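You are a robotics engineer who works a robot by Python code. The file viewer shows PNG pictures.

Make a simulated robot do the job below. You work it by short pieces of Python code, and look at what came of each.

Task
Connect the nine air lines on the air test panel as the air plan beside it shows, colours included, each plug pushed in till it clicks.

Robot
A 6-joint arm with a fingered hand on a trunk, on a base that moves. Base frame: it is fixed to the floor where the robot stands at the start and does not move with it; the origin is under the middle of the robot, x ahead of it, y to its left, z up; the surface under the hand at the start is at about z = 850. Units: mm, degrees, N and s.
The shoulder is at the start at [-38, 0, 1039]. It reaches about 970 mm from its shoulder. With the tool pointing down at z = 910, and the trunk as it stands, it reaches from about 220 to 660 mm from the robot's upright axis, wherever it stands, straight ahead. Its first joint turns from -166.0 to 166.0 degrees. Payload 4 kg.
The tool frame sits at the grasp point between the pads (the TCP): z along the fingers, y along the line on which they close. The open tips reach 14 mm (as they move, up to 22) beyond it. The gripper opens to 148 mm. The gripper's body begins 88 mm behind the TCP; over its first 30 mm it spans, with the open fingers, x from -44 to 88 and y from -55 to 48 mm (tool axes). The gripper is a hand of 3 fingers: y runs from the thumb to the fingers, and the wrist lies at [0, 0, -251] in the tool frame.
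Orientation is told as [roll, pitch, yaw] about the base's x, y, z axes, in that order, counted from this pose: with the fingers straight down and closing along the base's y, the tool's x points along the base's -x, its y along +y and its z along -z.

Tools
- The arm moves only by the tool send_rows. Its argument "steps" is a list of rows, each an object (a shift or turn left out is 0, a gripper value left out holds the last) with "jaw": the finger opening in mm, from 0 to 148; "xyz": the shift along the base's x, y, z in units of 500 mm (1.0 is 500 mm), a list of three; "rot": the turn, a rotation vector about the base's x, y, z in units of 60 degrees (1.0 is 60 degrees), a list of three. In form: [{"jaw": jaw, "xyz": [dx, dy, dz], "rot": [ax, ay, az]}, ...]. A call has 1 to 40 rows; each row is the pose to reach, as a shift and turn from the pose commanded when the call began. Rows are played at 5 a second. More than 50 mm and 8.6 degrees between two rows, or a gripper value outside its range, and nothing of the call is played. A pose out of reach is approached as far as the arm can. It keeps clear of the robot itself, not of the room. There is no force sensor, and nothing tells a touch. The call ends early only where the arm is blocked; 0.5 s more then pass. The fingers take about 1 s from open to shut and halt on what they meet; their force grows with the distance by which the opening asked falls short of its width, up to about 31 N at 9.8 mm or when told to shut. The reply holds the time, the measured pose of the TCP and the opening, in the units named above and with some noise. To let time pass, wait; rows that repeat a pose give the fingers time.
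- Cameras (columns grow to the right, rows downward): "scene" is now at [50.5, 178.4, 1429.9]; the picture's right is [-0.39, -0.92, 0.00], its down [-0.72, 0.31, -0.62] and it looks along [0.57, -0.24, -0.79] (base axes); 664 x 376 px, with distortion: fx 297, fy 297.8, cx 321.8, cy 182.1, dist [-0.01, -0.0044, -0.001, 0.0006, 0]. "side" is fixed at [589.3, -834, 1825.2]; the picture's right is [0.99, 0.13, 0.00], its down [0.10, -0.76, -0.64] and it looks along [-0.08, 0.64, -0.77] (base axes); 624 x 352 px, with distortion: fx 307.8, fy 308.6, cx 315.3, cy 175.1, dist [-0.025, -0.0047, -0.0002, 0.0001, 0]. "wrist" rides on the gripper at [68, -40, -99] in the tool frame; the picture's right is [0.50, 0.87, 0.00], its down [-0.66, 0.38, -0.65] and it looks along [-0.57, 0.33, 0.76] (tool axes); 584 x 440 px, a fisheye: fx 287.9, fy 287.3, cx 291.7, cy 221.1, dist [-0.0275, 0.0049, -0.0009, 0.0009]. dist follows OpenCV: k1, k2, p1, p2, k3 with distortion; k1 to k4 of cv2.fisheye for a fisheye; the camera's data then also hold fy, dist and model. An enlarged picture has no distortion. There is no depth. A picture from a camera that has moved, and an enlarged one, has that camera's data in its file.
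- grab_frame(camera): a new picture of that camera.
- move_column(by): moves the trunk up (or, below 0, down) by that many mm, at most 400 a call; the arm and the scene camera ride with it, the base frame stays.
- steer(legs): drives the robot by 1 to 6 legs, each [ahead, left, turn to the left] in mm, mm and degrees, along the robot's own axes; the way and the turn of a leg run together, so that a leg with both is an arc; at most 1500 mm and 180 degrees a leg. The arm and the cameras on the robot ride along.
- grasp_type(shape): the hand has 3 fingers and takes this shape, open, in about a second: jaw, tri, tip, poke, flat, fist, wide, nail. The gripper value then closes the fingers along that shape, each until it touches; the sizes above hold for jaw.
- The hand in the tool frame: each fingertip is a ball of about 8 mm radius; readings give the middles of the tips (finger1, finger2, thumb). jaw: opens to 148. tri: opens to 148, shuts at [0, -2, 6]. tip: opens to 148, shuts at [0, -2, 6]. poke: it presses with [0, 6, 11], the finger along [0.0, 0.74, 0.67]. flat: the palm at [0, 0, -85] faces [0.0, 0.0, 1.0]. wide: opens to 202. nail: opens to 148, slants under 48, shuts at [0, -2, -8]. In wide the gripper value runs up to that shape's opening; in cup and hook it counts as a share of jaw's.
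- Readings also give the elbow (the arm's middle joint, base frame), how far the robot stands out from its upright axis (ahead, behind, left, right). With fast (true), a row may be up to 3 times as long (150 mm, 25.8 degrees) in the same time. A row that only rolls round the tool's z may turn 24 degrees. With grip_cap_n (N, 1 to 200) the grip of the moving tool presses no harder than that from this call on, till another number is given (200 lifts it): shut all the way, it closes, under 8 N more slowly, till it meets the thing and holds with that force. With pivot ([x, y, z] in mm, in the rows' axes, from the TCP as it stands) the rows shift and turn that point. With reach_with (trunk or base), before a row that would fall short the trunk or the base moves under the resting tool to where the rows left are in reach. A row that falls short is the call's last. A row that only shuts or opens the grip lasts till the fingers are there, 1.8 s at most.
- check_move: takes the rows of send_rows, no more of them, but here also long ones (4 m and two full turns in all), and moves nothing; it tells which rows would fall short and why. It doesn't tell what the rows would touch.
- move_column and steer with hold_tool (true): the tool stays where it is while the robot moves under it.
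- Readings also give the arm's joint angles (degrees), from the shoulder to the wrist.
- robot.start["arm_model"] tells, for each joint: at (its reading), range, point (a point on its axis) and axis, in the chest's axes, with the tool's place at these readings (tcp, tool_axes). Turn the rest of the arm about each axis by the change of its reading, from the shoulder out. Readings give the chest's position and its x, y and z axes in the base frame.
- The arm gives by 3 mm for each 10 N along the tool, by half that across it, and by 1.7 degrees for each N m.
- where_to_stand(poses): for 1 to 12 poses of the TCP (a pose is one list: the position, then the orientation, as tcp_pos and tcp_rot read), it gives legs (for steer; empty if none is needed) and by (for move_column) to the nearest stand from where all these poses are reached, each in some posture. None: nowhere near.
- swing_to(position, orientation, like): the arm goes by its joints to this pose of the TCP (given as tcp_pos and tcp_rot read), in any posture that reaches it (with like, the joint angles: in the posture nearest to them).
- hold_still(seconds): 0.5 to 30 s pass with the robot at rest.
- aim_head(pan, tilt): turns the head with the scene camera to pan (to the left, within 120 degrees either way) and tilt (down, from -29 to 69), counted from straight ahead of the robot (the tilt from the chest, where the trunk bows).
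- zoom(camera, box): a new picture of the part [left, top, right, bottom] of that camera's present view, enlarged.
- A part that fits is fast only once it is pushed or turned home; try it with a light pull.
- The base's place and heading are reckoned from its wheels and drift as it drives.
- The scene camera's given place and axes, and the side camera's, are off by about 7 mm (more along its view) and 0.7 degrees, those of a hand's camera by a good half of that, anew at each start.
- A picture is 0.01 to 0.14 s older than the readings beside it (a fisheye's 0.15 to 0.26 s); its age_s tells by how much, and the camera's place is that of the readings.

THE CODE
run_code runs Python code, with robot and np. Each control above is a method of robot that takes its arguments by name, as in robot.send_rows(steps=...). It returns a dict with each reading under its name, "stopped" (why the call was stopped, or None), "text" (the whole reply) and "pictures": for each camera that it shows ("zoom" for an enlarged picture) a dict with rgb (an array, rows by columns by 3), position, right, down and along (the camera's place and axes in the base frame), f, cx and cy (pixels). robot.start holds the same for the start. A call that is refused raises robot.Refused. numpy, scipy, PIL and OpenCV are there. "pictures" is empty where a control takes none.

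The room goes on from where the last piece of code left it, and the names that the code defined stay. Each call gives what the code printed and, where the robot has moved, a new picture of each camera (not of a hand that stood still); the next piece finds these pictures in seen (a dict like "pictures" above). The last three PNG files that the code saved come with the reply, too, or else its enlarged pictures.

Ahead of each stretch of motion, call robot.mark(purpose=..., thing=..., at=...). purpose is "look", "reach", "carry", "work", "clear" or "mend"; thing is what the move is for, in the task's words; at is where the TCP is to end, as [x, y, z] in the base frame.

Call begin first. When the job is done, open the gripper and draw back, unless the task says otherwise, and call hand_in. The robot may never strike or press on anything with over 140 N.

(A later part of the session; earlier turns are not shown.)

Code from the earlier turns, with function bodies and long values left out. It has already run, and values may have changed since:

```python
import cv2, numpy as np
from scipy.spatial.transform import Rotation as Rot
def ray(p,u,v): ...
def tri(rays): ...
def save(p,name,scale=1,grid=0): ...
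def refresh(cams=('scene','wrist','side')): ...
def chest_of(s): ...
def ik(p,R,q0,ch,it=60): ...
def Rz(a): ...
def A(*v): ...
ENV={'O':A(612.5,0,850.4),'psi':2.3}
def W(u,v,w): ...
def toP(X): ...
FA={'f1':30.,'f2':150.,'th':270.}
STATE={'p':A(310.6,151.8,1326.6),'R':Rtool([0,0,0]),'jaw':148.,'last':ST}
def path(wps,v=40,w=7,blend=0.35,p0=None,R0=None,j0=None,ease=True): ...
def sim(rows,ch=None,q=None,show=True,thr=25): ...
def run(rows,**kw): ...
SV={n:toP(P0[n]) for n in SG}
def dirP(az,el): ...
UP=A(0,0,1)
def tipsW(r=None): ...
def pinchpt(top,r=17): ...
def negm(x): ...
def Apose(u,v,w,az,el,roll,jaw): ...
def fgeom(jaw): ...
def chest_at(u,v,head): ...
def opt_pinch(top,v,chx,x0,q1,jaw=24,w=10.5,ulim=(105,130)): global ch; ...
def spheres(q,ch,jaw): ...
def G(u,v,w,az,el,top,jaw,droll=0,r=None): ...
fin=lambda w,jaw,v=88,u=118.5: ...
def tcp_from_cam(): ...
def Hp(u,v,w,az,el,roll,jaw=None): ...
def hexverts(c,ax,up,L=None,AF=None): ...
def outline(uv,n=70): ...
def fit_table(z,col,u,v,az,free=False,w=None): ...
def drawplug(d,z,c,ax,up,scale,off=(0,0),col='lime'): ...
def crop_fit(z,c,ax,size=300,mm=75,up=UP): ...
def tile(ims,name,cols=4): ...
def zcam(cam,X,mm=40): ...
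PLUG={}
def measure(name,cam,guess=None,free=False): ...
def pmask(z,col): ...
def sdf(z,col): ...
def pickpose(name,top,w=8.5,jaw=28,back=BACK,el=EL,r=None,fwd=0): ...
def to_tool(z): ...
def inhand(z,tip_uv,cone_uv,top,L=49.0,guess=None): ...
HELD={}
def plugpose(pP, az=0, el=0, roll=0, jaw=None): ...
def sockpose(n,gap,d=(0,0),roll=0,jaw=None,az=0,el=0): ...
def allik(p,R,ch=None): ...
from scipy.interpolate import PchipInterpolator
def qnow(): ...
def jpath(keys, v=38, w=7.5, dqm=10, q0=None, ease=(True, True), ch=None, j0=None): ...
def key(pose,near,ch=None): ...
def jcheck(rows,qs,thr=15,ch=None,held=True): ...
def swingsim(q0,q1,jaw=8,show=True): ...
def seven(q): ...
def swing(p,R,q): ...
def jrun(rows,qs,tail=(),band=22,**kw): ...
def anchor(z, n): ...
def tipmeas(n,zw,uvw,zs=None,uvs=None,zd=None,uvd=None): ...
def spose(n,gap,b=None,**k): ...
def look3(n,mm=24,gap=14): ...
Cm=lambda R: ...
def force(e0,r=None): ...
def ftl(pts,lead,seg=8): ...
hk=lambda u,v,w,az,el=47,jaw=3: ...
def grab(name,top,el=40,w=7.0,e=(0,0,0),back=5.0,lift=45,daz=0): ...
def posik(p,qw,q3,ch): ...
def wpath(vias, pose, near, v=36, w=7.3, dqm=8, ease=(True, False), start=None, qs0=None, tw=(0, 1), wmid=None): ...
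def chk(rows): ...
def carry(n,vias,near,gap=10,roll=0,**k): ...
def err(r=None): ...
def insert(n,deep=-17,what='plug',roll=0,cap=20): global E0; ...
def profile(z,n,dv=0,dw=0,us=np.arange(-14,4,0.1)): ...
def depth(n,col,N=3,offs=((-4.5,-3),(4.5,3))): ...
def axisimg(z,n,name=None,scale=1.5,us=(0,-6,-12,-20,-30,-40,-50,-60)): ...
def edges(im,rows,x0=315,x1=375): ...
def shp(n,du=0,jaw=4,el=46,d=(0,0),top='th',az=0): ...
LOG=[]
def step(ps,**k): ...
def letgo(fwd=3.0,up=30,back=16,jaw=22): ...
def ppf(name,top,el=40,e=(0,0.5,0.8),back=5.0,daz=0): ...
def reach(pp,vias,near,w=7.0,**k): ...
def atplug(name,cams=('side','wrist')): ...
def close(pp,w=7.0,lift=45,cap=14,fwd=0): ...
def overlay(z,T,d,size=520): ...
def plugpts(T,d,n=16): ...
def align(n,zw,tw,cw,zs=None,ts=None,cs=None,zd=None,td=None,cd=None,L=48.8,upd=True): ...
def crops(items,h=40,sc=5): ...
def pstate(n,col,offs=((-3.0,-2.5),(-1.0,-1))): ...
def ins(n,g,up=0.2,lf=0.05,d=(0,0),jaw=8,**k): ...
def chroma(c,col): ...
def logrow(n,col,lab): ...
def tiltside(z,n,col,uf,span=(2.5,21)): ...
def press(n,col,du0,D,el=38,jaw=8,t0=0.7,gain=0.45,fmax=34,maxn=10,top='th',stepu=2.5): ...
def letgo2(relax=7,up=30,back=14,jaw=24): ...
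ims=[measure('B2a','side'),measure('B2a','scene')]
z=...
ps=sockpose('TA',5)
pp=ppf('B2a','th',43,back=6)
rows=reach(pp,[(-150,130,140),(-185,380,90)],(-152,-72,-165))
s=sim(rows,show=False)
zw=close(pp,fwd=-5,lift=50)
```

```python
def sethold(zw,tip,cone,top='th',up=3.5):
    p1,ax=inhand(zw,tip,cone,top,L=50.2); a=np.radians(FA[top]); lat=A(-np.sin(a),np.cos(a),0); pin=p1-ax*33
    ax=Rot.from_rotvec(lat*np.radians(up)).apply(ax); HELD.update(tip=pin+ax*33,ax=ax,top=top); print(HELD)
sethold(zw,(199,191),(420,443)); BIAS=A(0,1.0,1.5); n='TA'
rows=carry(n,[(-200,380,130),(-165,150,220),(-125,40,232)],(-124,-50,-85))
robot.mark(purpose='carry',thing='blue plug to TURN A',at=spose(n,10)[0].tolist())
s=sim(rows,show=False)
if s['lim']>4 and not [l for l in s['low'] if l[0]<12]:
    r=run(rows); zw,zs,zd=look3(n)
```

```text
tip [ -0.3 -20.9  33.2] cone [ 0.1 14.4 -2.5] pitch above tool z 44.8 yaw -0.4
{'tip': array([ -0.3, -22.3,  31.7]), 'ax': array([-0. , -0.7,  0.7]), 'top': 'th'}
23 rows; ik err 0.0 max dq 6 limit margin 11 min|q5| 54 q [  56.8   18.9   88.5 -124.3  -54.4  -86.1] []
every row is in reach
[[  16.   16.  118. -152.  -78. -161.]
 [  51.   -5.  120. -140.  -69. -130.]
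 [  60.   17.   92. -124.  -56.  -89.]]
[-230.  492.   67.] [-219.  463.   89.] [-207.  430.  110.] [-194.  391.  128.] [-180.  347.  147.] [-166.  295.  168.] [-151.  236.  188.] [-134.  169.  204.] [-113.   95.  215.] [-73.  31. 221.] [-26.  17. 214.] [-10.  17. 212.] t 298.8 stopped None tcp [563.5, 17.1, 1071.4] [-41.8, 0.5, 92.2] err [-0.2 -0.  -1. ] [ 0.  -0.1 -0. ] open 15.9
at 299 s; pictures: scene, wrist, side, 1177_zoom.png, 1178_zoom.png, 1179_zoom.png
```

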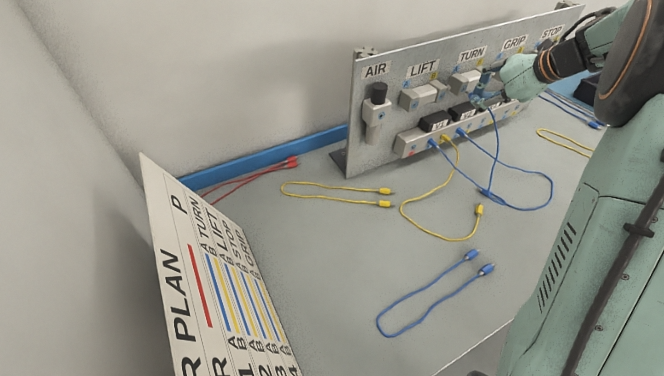

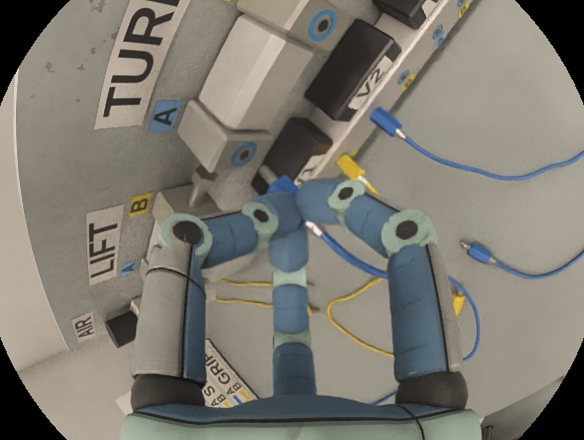

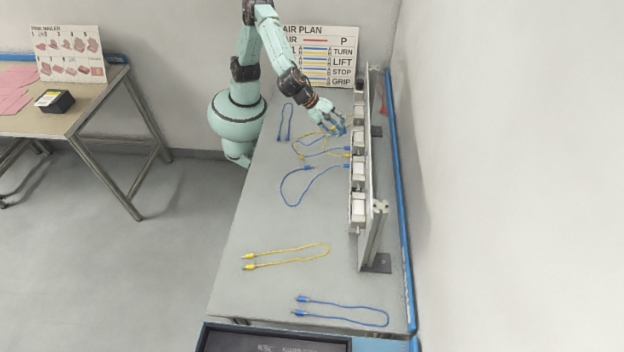

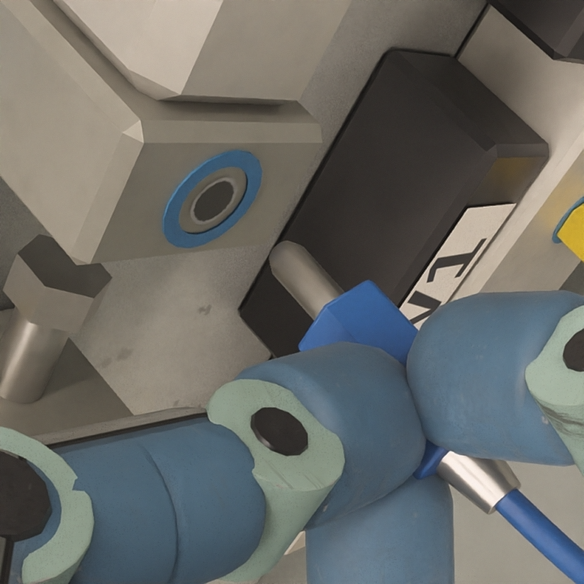

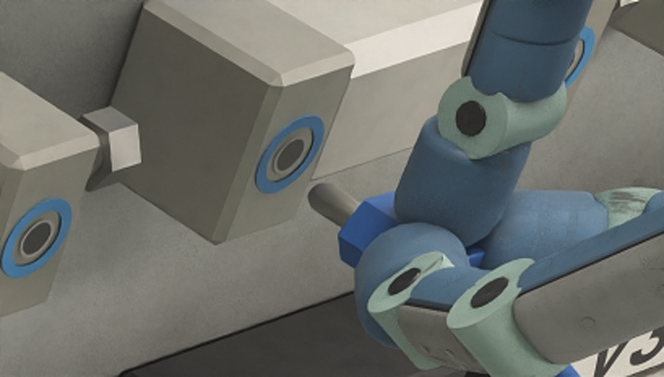

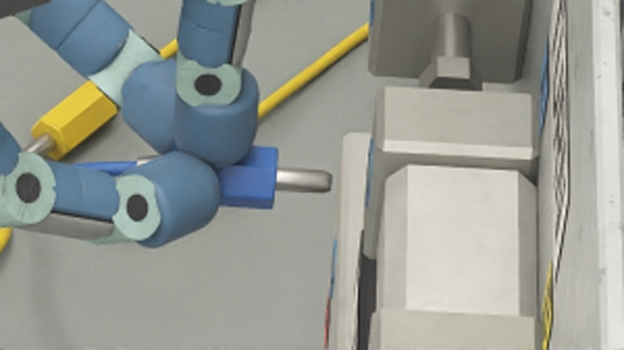

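```python
WR0=(3,3)
x=align(n,zw,(280,250),(505,500),zs,(315,191),None,zd,(331,182),(136,169),L=49.3)
```

```text
wrist ring shift [-0.6  1.2  0.4] dia 17.4
scene ring shift [ 0.9  0.9 -0.3] dia 19.4
tip rel. socket [-10.4   0.2  -4.1] az -1.3 el -0.2; side shift 0.5 -0.4 wrist range 4.3 res 2.9 | model [-11.2  -1.5  -2.9]
at 299 s; pictures: al.png
```

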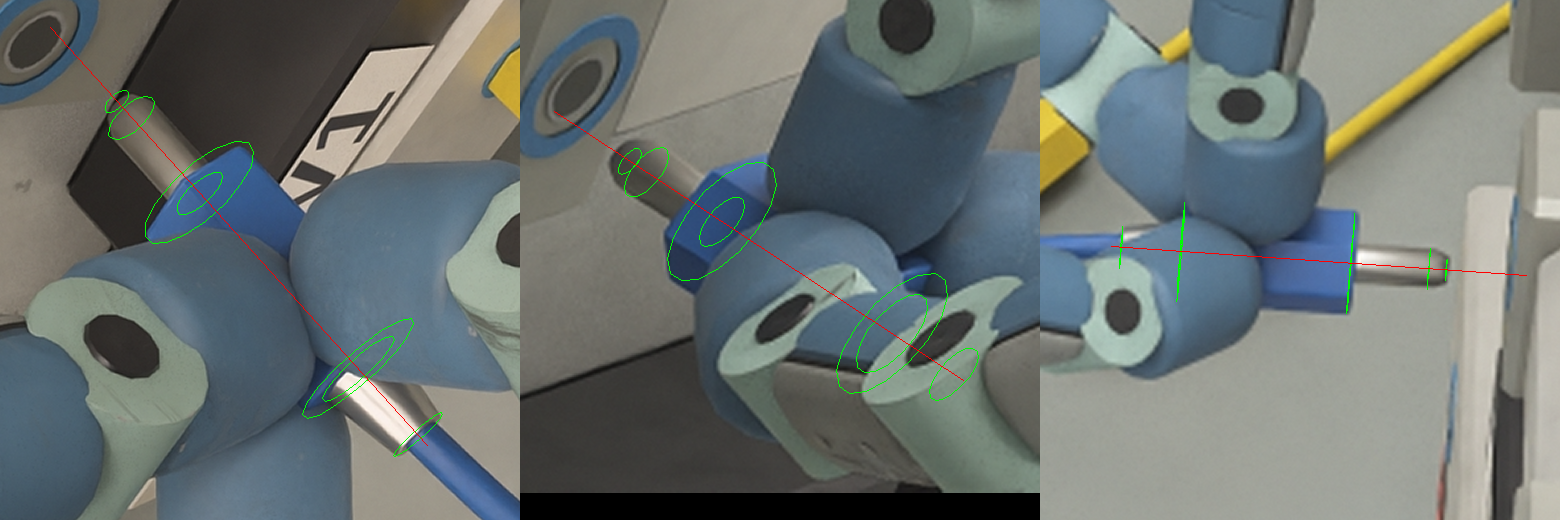

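```python
BIAS=A(0,0,0); robot.mark(purpose='work',thing='blue plug into TURN A',at=ins(n,-14)[0].tolist())
r=run(path([ins(n,6,d=(0,0.2)),ins(n,2.5)],v=4,blend=0.2),grip_cap_n=14); zw,zs,zd=look3(n)
Tn,Rn=tcp_from_cam(); tile([overlay(z,W(*(SV[n]-A(2.5,0,0))),dirP(0,0)) for z in(anchor(zw,n),anchor(zs,n),zd)],'al.png',3)
```

```text
t 299.8 stopped None tcp [571.2, 16.4, 1077.6] [-41.3, -1.1, 93.4] err [-0.5  0.3  1. ] [ 0.1  0.2 -0.1] open 15.9
no ring
no ring
at 300 s; pictures: scene, wrist, side, al.png
```

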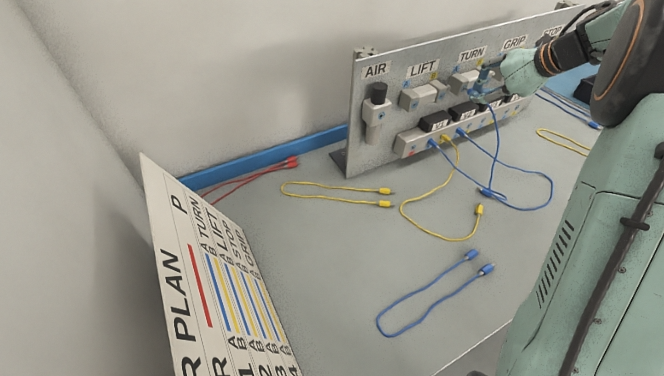

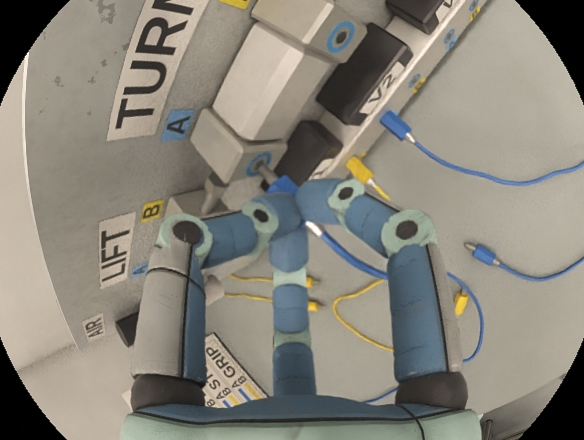

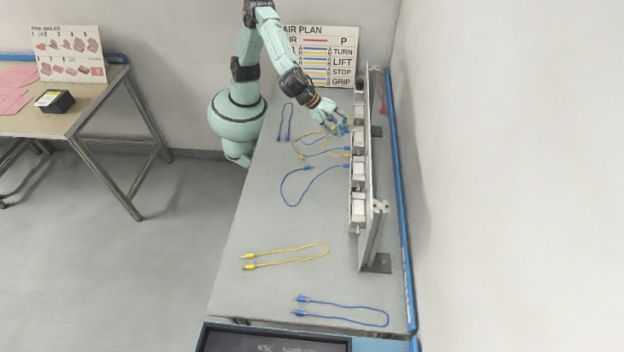

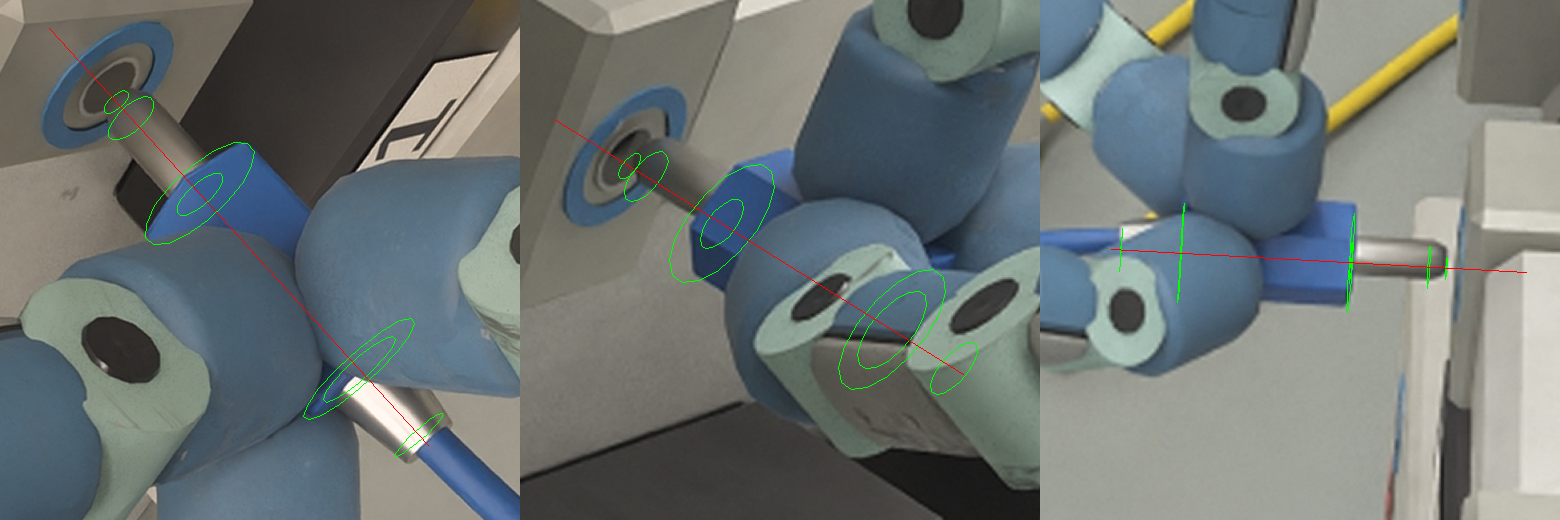

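```python
def pushgrip(n,col,D,g0=-8,lf=0.05,up=0.03,t0=0.3,gain=0.35,fmax=25,maxn=6,cap=28,stepu=2.5):
    r=run(path([sockpose(n,1,D,jaw=8),sockpose(n,g0,D,jaw=8)],v=3.5,blend=0.2)); logrow(n,col,g0)
    e0=(LOG[-1][2]-LOG[-1][1])[0]; c0=LOG[-1][1][0]-LOG[-1][3]; g=g0; dw=0; F=0
    for i in range(maxn):
        _,cp,tp,uf,t,_,q=LOG[-1]
        if q>0.5: dw-=gain*np.clip(t-t0,-4,4)
        if F<fmax: g-=stepu
        Fx=min(F+9,fmax+3)
        step(sockpose(n,g,(D[0]+lf*Fx,D[1]+up*Fx+dw),jaw=2),grip_cap_n=cap); logrow(n,col,g); _,cp,tp,uf,t,_,q=LOG[-1]; F=-((tp-cp)[0]-e0)/0.2
        if uf>-1.45: return True
        if (cp[0]-uf-c0)>11: break
    return False
_ts2=tiltside
def tiltside(z,n,col,uf,span=None): return _ts2(z,n,col,uf,span or SPAN)
SPAN=(2,12)
ok=pushgrip(n,'b',(0.8,-1.1)); print(ok)
zw,zs,zd=look3(n)
```

```text
t 301.1 stopped None tcp [581.1, 18.5, 1076.8] [-41.3, -1.1, 93.4] err [-1.1  1.1  1.3] [ 0.1  0.2 -0.1] open 15.8
    -8 cmd [-29.3  -1.5  10.4] err [-1.   1.1  1.3] hex  -7.35 ( 0.2) rear-up   1.2 deg (edge -7.0 q 0.9) [ 2.4  2.5 -6.8]
 -10.5 cmd [-26.8  -1.   10.4] err [-1.6  1.2  2.3] hex  -6.45 ( 0.3) rear-up   2.1 deg (edge -6.6 q 1.0) [ 2.4  2.5 -1.7]
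 -13.0 cmd [-24.3  -0.9   9.8] err [-4.2  1.2  2.2] hex  -6.04 ( 0.2) rear-up   2.0 deg (edge -6.7 q 1.0) [ 4.5  2.5 -2.1]
 -15.5 cmd [-21.8  -0.2   9.6] err [-3.1 -0.1  1.9] hex  -5.14 ( 0.2) rear-up   1.4 deg (edge -6.8 q 0.9) [ 4.5  4.2 -0.4]
 -18.0 cmd [-19.3  -0.5   9.1] err [-4.   0.   1.5] hex  -2.75 ( 0.1) rear-up  -0.4 deg (edge -6.9 q 0.8) [ 4.5  4.2 -0.4]
 -20.5 cmd [-16.8  -0.3   9.4] err [-5.6  0.6  2.4] hex   0.02 (-1.4) rear-up   1.2 deg (edge -7.0 q 0.7) [ 4.5  4.2 -0.4]
True
at 304 s; pictures: scene, wrist, side, 1204_zoom.png, 1205_zoom.png, 1206_zoom.png
```

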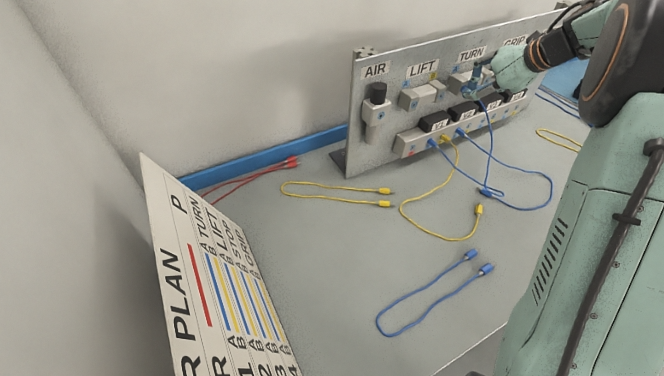

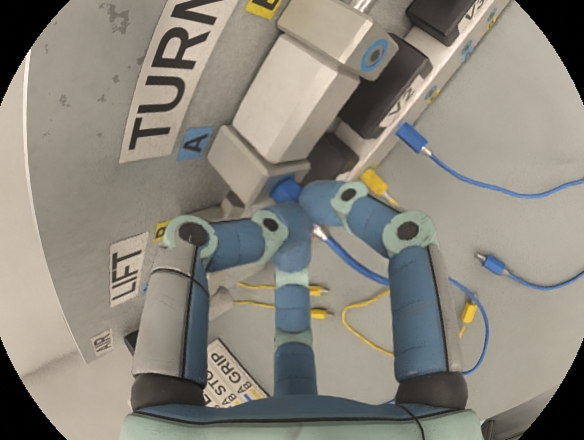

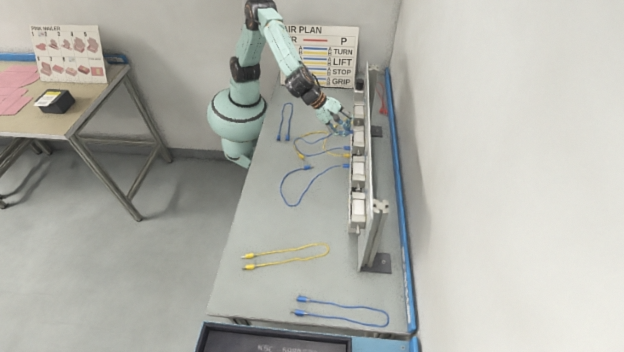

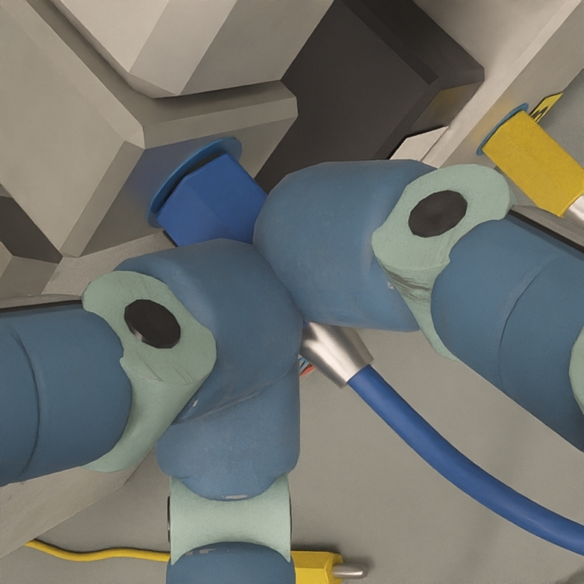

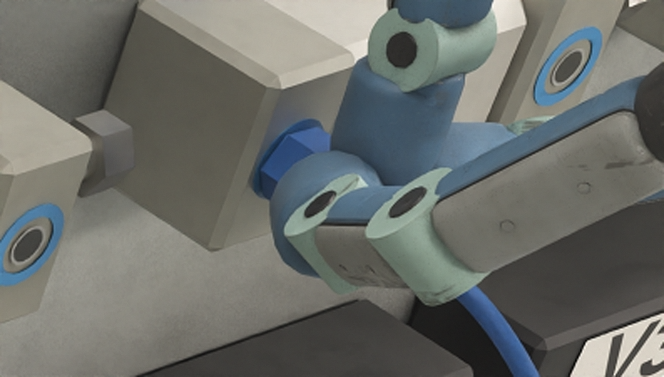

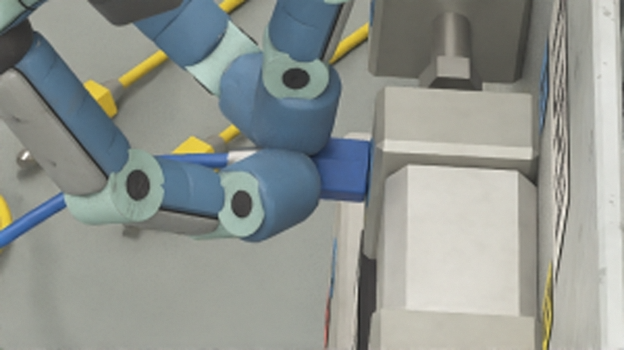

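```python
def pull(n,col,back=10.5,what='plug'):
    _,cp,tp,uf,t,_,q=LOG[-1]; p,R=STATE['p'],STATE['R']; tgt=p-dirP(0,0)*back+Rz(ENV['psi'])@A(0,-LF*35,0)
    robot.mark(purpose='work',thing='light pull on '+what,at=tgt.tolist())
    r=run(path([(tgt,R,8.)],v=5,ease=False),grip_cap_n=14); z=logrow(n,col,'pull'); return z
LF=0.05
z=pull(n,'b',11,'the blue plug in TURN A'); save(z,'z.png')
```

```text
t 305.2 stopped None tcp [586.2, 19.3, 1075.8] [-41.5, -1.2, 93.4] err [2.5 2.4 1.3] [ 0.2  0.1 -0.1] open 16.0
  pull cmd [-27.8  -2.    9.4] err [2.6 2.2 1.3] hex  -0.14 (-0.2) rear-up   1.5 deg (edge -6.9 q 0.8) [ 2.6  2.3 -3. ]
at 305 s; pictures: scene, wrist, side, z.png
```

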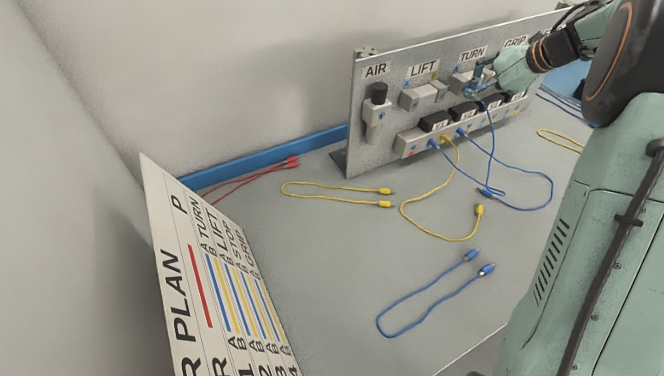

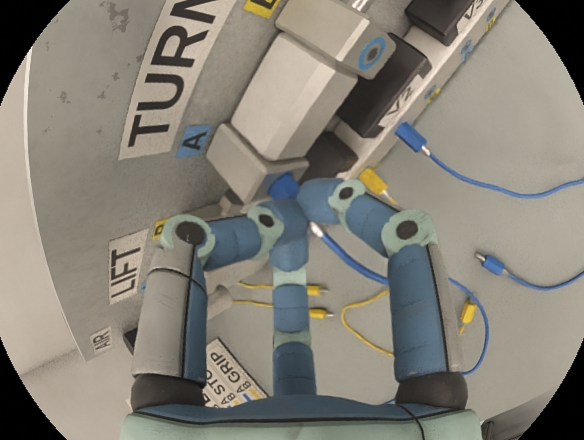

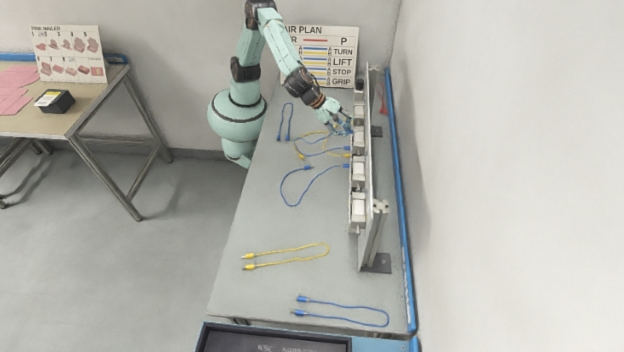

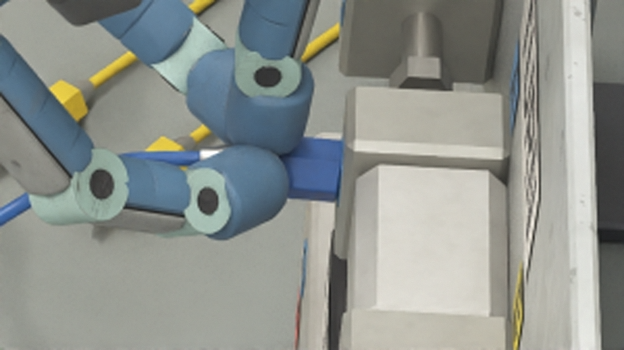

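```python
rows=letgo(fwd=2.5,up=38,back=22); robot.mark(purpose='clear',thing='blue plug in TURN A',at=rows[-1][0].tolist())
r=run(rows); refresh()
z1=zcam('scene',W(-150,40,70),190); z2=zcam('side',W(-170,30,70),170)
save(z1,'a.png',1.6); save(z2,'b.png',1.6)
```

```text
t 306.7 stopped None tcp [564.1, 15.8, 1114.8] [-41.4, -1.0, 93.4] err [-0.1 -0.2  2.3] [ 0.   0.1 -0.1] open 25.2
at 307 s; pictures: scene, wrist, side, a.png, b.png
```

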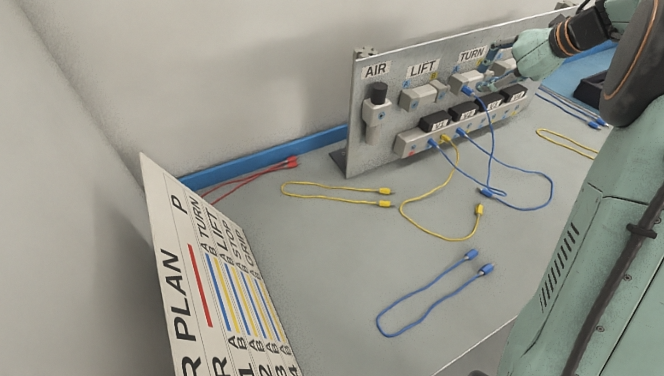

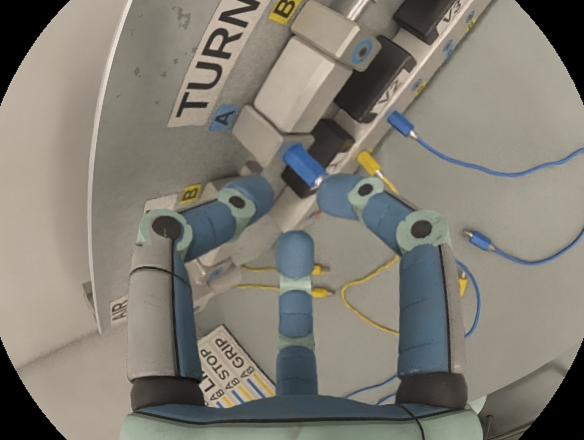

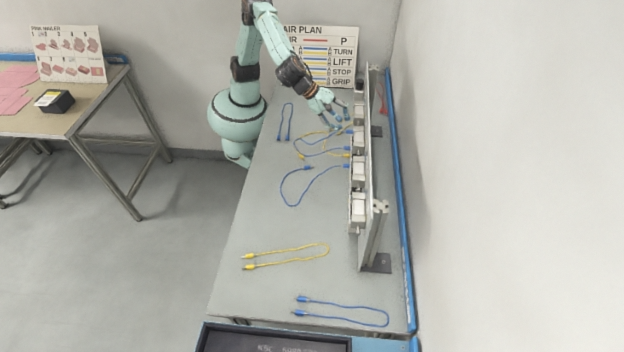

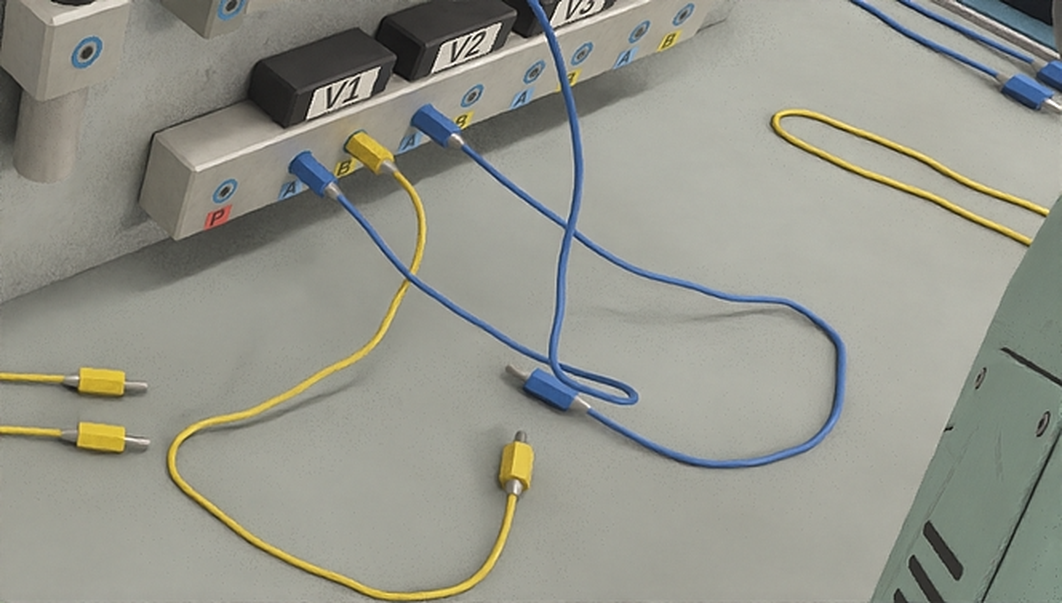

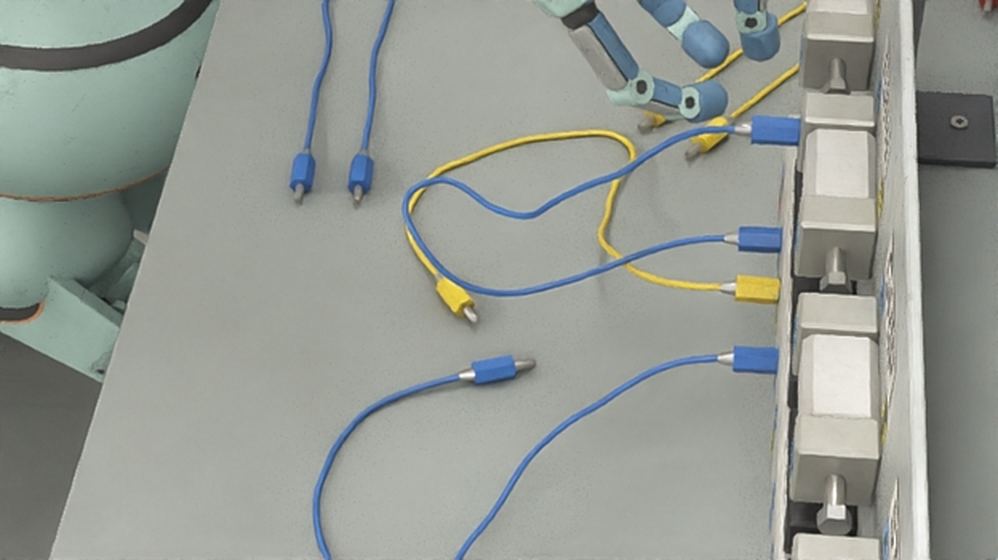

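```python
def curve3(za,pa,zb,pb,sc=1.6,n=14):
    def dens(p,k):
        p=np.array(p,float)/sc; t=np.r_[0,np.cumsum(np.linalg.norm(np.diff(p,axis=0),axis=1))]; return PchipInterpolator(t,p)(np.linspace(0,t[-1],k))
    A_=dens(pa,70); B_=dens(pb,90); ra=[ray(za,*x) for x in A_]; rb=[ray(zb,*x) for x in B_]
    C=np.array([[abs((o2-o1)@np.cross(d1,d2))/np.linalg.norm(np.cross(d1,d2)) for o2,d2 in rb] for o1,d1 in ra]); Dm=np.full(C.shape,1e9); Dm[0,0]=C[0,0]
    for i in range(len(ra)):
        for j in range(len(rb)):
            if i or j: Dm[i,j]=C[i,j]+0.3+min(Dm[i-1,j] if i else 1e9,Dm[i,j-1] if j else 1e9,Dm[i-1,j-1] if i and j else 1e9)
    i,j=len(ra)-1,len(rb)-1; out=[]
    while i or j:
        out.append(toP(tri([ra[i],rb[j]])[0])); i,j=min([(a,b) for a,b in((i-1,j),(i,j-1),(i-1,j-1)) if a>=0 and b>=0],key=lambda x:Dm[x])
    out=np.array(out[::-1]); return out
LB2=curve3(z1,[(340,197),(375,238),(410,278),(470,320),(540,357),(600,378),(632,390),(632,402),(590,393),(556,370),(558,300),(572,225),(578,150),(560,60),(538,5)],z2,[(725,238),(660,250),(600,270),(500,293),(440,275),(405,210),(435,180),(480,200),(525,216),(580,190),(630,168),(680,137),(715,129)])
print(LB2[::8].round().tolist())
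PLUG['B3b']=(-180,8,12); PLUG['Y1b']=(-205,90,-45); PLUG['Y2a']=(-48,244,-127); PLUG['Y2b']=(-80,268,-127)
ims=[measure(n_,c) for n_ in['B3b','Y1b','Y2a','Y2b'] for c in['side','scene']]; tile(ims,'m.png')
```

```text
[[-39.0, 75.0, 73.0], [-78.0, 72.0, 61.0], [-115.0, 62.0, 50.0], [-155.0, 47.0, 45.0], [-193.0, 39.0, 54.0], [-224.0, 49.0, 75.0], [-224.0, 85.0, 92.0], [-187.0, 73.0, 95.0], [-151.0, 38.0, 119.0], [-123.0, 22.0, 156.0], [-90.0, 15.0, 185.0], [-63.0, 18.0, 206.0]]
B3b side [-173.8   12.7   18.4] fit 0.86
B3b scene [-174.8   14.1   19.4] fit 0.77
Y1b side [-205.5   73.8  -52.8] fit 0.67
Y1b scene [-206.2   76.1  -52.9] fit 0.90
Y2a side [ -46.7  242.5 -125.5] fit 0.59
Y2a scene [ -48.   244.2 -125.4] fit 0.87
Y2b side [-107.7  211.3  -97.2] fit 0.19
Y2b scene [  -1.7  330.8 -657.5] fit 1.00
at 307 s; pictures: m.png
```

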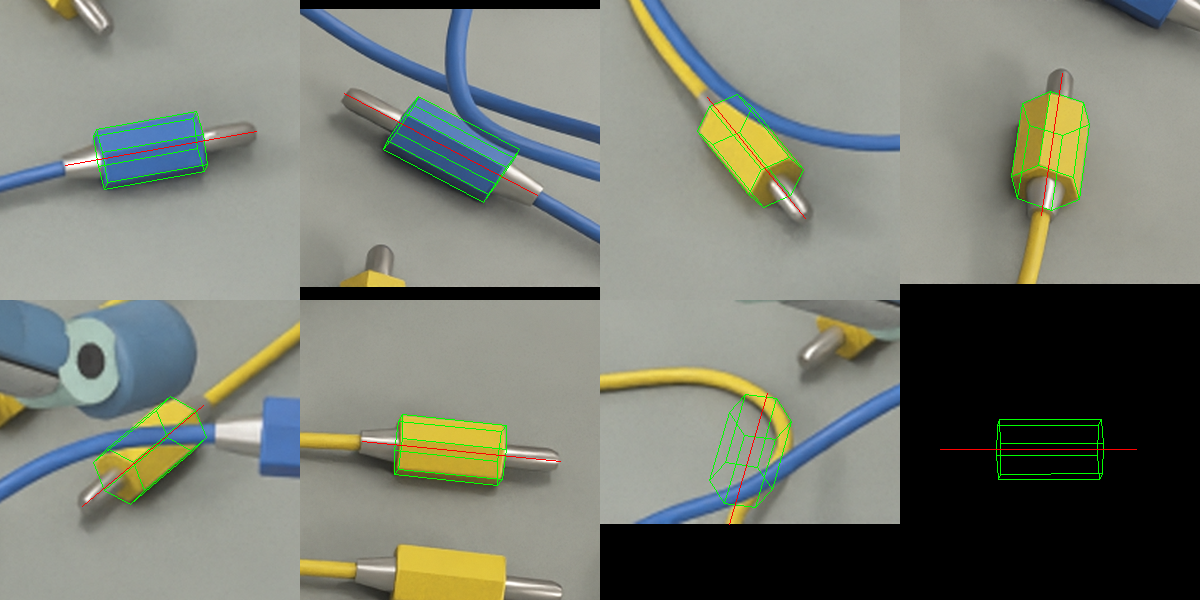

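```python
PLUG['Y2b']=(-80,268,-126); PLUG['Y1b']=(-206.0,75.3,-52.9)
for el in(40,48):
  pp=ppf('Y1b','th',el,back=7)
  for f,w_ in((0,7),(-40,20),(-60,40),(-70,110)):
    ps=pp(w_,fwd=f); print(el,f,w_,[q.round() for q in allik(ps[0],ps[1])])
```

```text
40 0 7 [array([  47.,   17.,  146.,   -3.,  -40., -169.])]
40 -40 20 []
40 -60 40 []
40 -70 110 []
48 0 7 [array([  48.,   14.,  141.,   -9.,  -24., -164.])]
48 -40 20 []
48 -60 40 []
48 -70 110 []
at 307 s; pictures: none, as the robot has not moved
```

```python
CORDS={'B2':LB2}
def cordclear(rows,names=None):
    ch=chest_of(STATE['last']); q=qnow(); out={}
    for i,(p,R,j) in enumerate(rows):
        q,e=ik(p,R,q,ch); C,r,nm=spheres(q,ch,j); Pp=toP(C)
        for k,L in CORDS.items():
            d=np.linalg.norm(Pp[:,None]-L[None],axis=2).min(1)-r-2.3; a=np.argmin(d)
            if k not in out or d[a]<out[k][0]: out[k]=(round(d[a]),nm[a],i)
    print('cords',out)
PLUG['B3b']=(-174.6,13.7,19.0)
pp=ppf('B3b','th',42,back=9.5)
def reach(pp,vias,near,w=7.0,pre=((30,-14),(11,-2)),**k):
    rows,qs=wpath(vias,pp(w+pre[0][0],fwd=pre[0][1]),near,**k)
    rows+=path([pp(w+a,fwd=b) for a,b in pre[1:]]+[pp(w)+(7,)],v=15,p0=rows[-1][0],R0=rows[-1][1],j0=rows[-1][2],ease=False); s=chk(rows); cordclear(rows); print(qs[[0,len(qs)//2,-1]].round()); return rows
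rows=reach(pp,[(-130,-50,255),(-225,-60,140)],(-120,-75,-125),pre=((32,-40),(10,-10)))
```

```text
16 rows; ik err 0.0 max dq 7 limit margin 34 min|q5| 62 q [  70.4   39.    99.9 -111.9  -65.9 -138.4] [(-2, 'tip-table', 15), (3, 'finger-table', 15)]
every row is in reach
cords {'B2': (15, 'finger', 15)}
[[  60.   19.   82. -127.  -62.  -83.]
 [  75.   23.   91. -122.  -66. -110.]
 [  75.   37.   99. -116.  -70. -137.]]
at 307 s; pictures: scene, wrist, side
```

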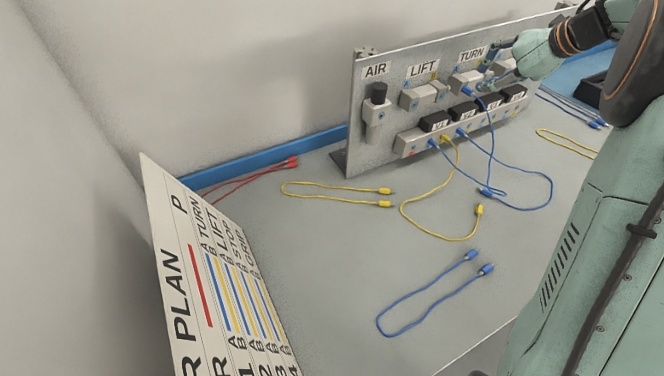

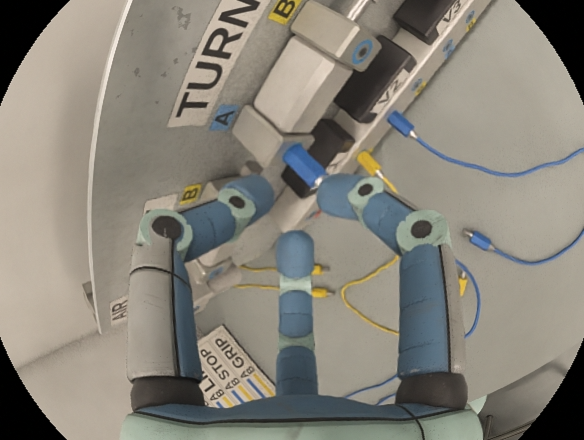

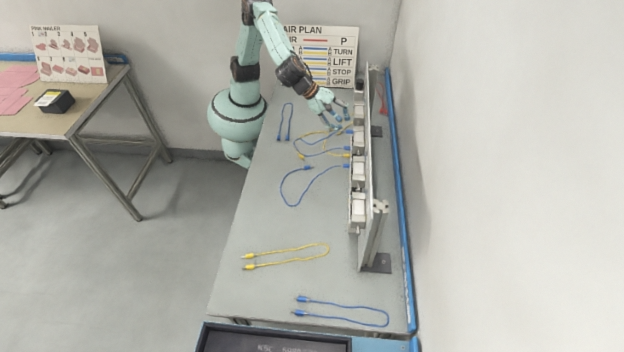

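```python
def atplug(name,cams=('side',)):
    refresh(); u,v,az=PLUG[name]; Rr=Rz(-az); T=np.array([Rr@(toP(t)-A(u,v,0)) for t in tipsW()]); lo=np.argsort(T[:,2])[:2]; m=T[lo].mean(0)
    im=measure(name,'wrist'); pw=PLUG[name]; PLUG[name]=(u,v,az); o=(Rr@A(pw[0]-u,pw[1]-v,0))[:2]; im.save('m.png')
    print('tips mid',m.round(1),'wrist fit',o.round(1),'-> tips rel. plug',(m[:2]-o).round(1),'daz %.1f'%(pw[2]-az)); return m[:2]-o
robot.mark(purpose='reach',thing='free blue plug for LIFT A',at=pp(7)[0].tolist())
r=run(rows,grip_cap_n=8); rel=atplug('B3b')
```

```text
t 310.4 stopped None tcp [431.0, 7.3, 871.2] [-47.9, 0.1, 111.5] err [0.  2.3 1. ] [-0.1  0.1 -0.2] open 27.3
B3b wrist [-175.8   10.4   19.6] fit 0.63
tips mid [-9.2  2.1  7.1] wrist fit [-2.3 -2.7] -> tips rel. plug [-6.9  4.9] daz 0.6
at 310 s; pictures: scene, wrist, side, m.png
```

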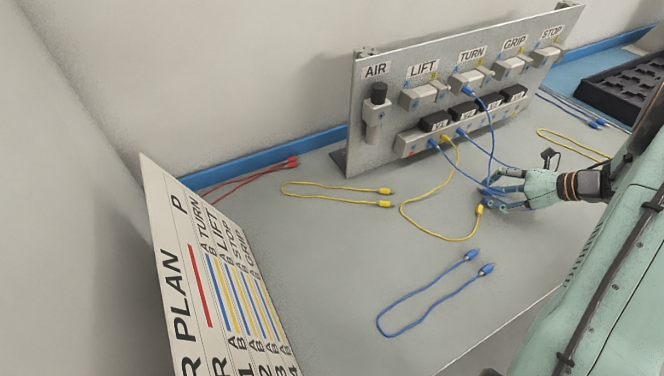

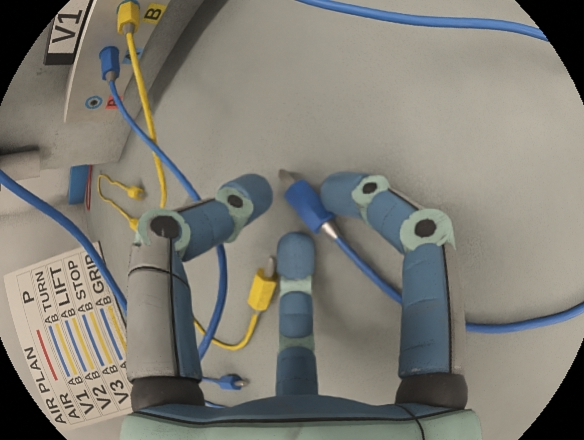

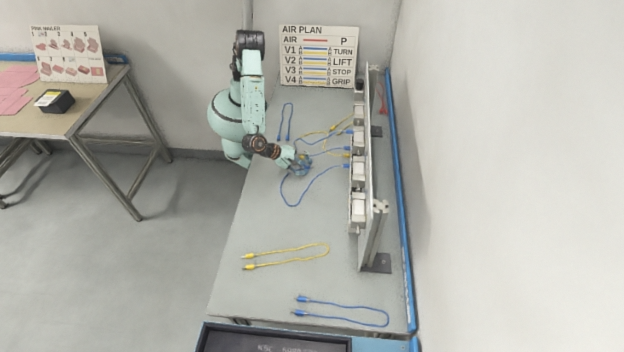

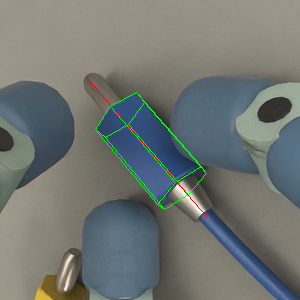

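```python
def close(pp,rel,name,w=7.0,out=(8,0,45),cap=14,tgt=-6.3):
    az=PLUG[name][2]; Rr=Rz(ENV['psi']+az); sh=Rr@A(tgt-rel[0],-0.85*rel[1],0)
    def q(w,jaw,r,o=(0,0)): p,R,j=pp(w,jaw=jaw,r=r); return (p+sh+Rr@A(o[0],o[1],0),R,j)
    r=run([q(w,j,rr) for j,rr in[(23,19.5),(18,17),(13,15.5),(10,15.5)]],grip_cap_n=8); print(r['fingertips'])
    rows=[q(w,8,15.5)]; rows+=path([q(w+out[2],8,15.5,out[:2])],v=18,p0=rows[0][0],R0=rows[0][1],j0=8)
    r=run(rows,grip_cap_n=cap); print(r['fingertips'])
    refresh(); Tn,Rn=tcp_from_cam(); a=np.radians(FA[HELD['top']]); X=Tn+Rn@A(5*np.cos(a),5*np.sin(a),16); return zcam('wrist',X,38)
zw=close(pp,rel,'B3b',out=(-12,-28,42))
```

```text
t 321.0 stopped None tcp [431.5, 1.1, 869.6] [-47.9, 0.1, 111.5] err [0.5 0.6 1.8] [-0.1  0.1 -0.2] open 16.7
[[10.3, 3.7, 3.3], [-11.4, 3.4, 3.1], [0.1, -8.7, 2.5]]
t 322.9 stopped None tcp [432.1, -29.0, 912.8] [-47.9, 0.1, 111.6] err [1.9 0.9 3. ] [-0.1  0.1 -0.1] open 15.4
[[11.7, 2.1, 3.2], [-10.4, 2.1, 3.4], [0.7, -5.9, 1.2]]
at 323 s; pictures: scene, wrist, side, 1239_zoom.png
```

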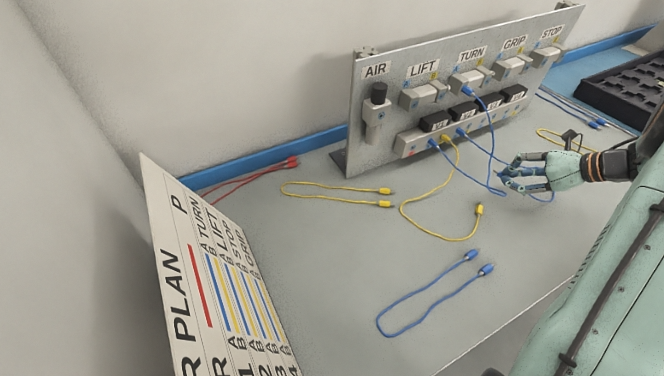

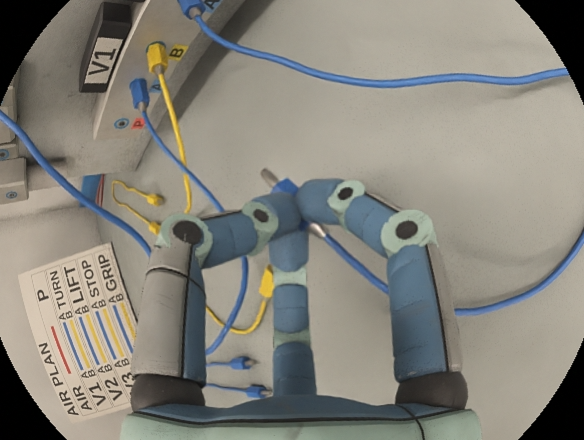

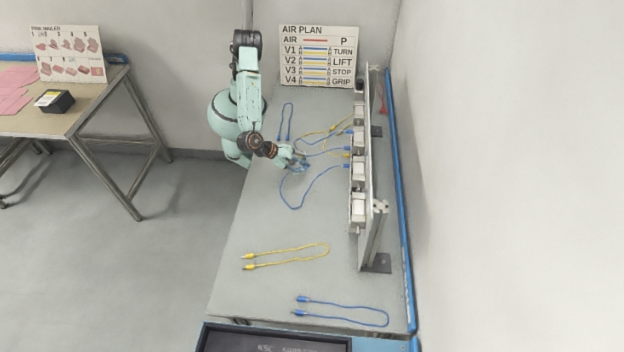

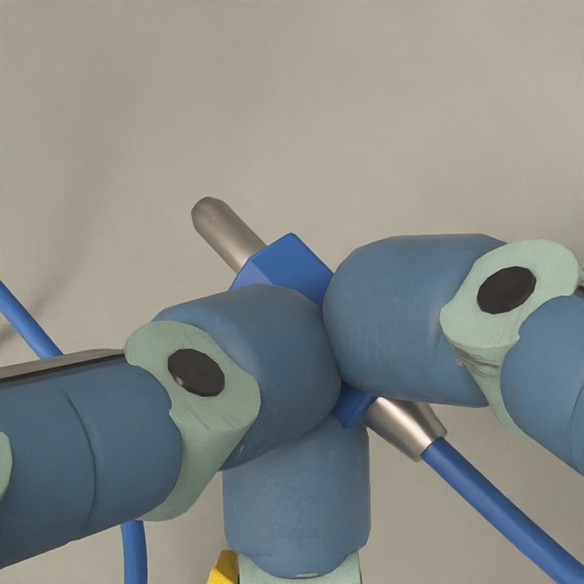

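```python
sethold(zw,(200,204),(432,446)); BIAS=A(0,1.0,0.5); n='LA'
def go(rows,thr=12):
    s=sim(rows,show=False); bad=[l for l in s['low'] if l[0]<thr and not l[1].endswith('table')]
    if s['lim']<3 or bad or s['err']>1: raise RuntimeError(('check',s['lim'],bad,s['err']))
    return run(rows)
rows=carry(n,[(-195,-30,160),(-170,30,245),(-130,135,240)],(-130,-45,-75)); cordclear(rows)
robot.mark(purpose='carry',thing='blue plug to LIFT A',at=spose(n,10)[0].tolist())
r=go(rows); zw,zs,zd=look3(n)
```

```text
tip [ -1.6 -20.   32.1] cone [ 0.7 15.9 -2.9] pitch above tool z 45.7 yaw -2.7
{'tip': array([ -1.6, -21.4,  30.7]), 'ax': array([-0. , -0.8,  0.7]), 'top': 'th'}
15 rows; ik err 0.0 max dq 5 limit margin 29 min|q5| 38 q [  42.9   -0.9  113.3 -124.6  -37.5  -80.3] [(24, 'tip-cyl', 14)]
every row is in reach
[[  73.   36.   93. -116.  -69. -129.]
 [  68.    4.  108. -120.  -53. -104.]
 [  47.   -4.  117. -123.  -40.  -83.]]
[-152.  -14.   69.] [-159.  -23.  135.] [-152.  -12.  199.] [-131.   35.  236.] [-111.  100.  233.] [-71. 153. 226.] [-26. 167. 215.] [-10. 167. 213.] cords {'B2': (36, 'finger', 0)}
t 326.4 stopped None tcp [560.4, 169.5, 1075.0] [-41.1, 3.0, 90.1] err [2.2 1.8 1.2] [ 0.1 -0.2  0.1] open 15.3
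at 327 s; pictures: scene, wrist, side, 1246_zoom.png, 1247_zoom.png, 1248_zoom.png
```

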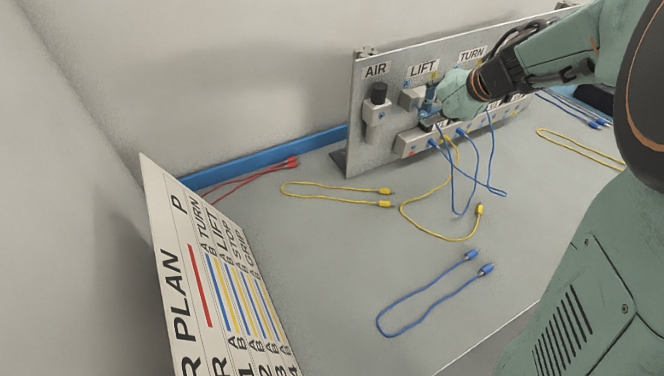

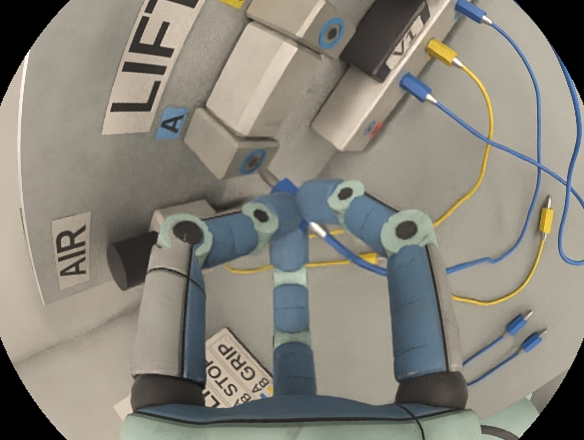

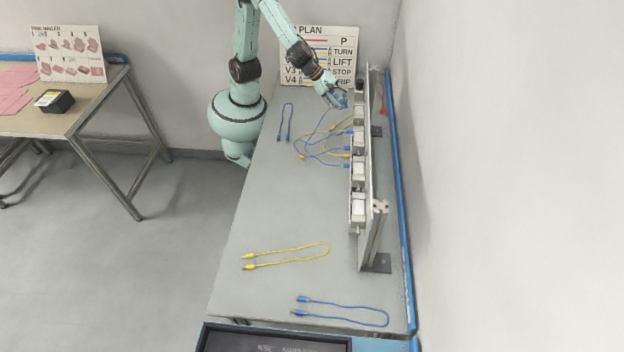

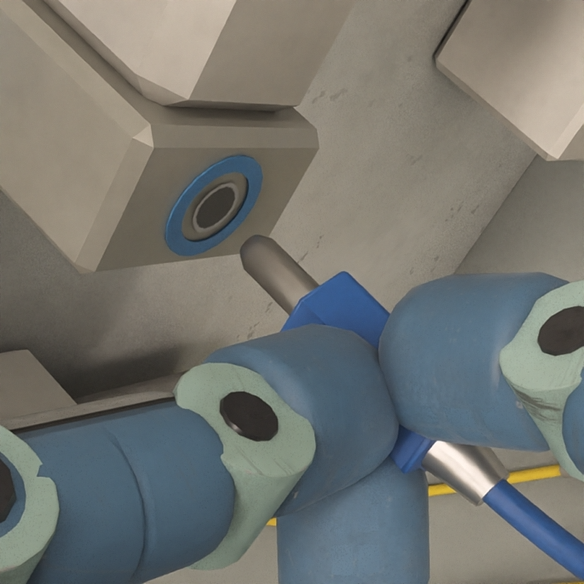

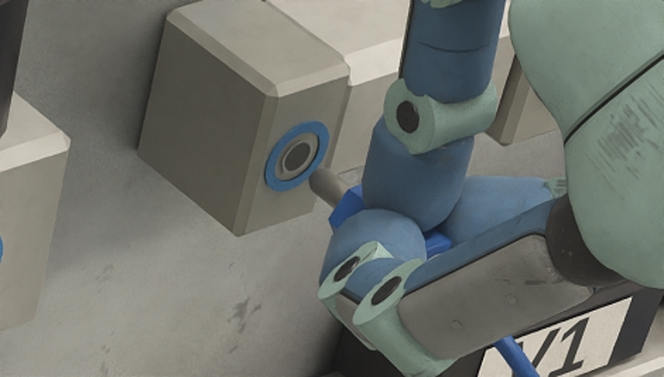

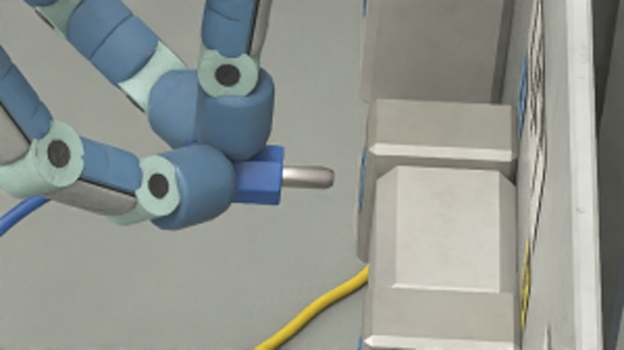

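```python
WR0=(4.3,2); SIDE0=(0.6,1.0)
x=align(n,zw,(250,245),(496,490),zs,(317,177),None,zd,(334,178),None,L=49.3)
```

```text
wrist ring shift [0.8 0.9 1.1] dia 17.7
scene ring shift [ 0.6  0.9 -0.4] dia 18.5
tip rel. socket [-8.1  0.7 -0.6] az 1.3 el 2.7; side shift 0.6 -0.1 wrist range 4.7 res 0.4 | model [-9.7 -1.2  1.2]
at 327 s; pictures: al.png
```

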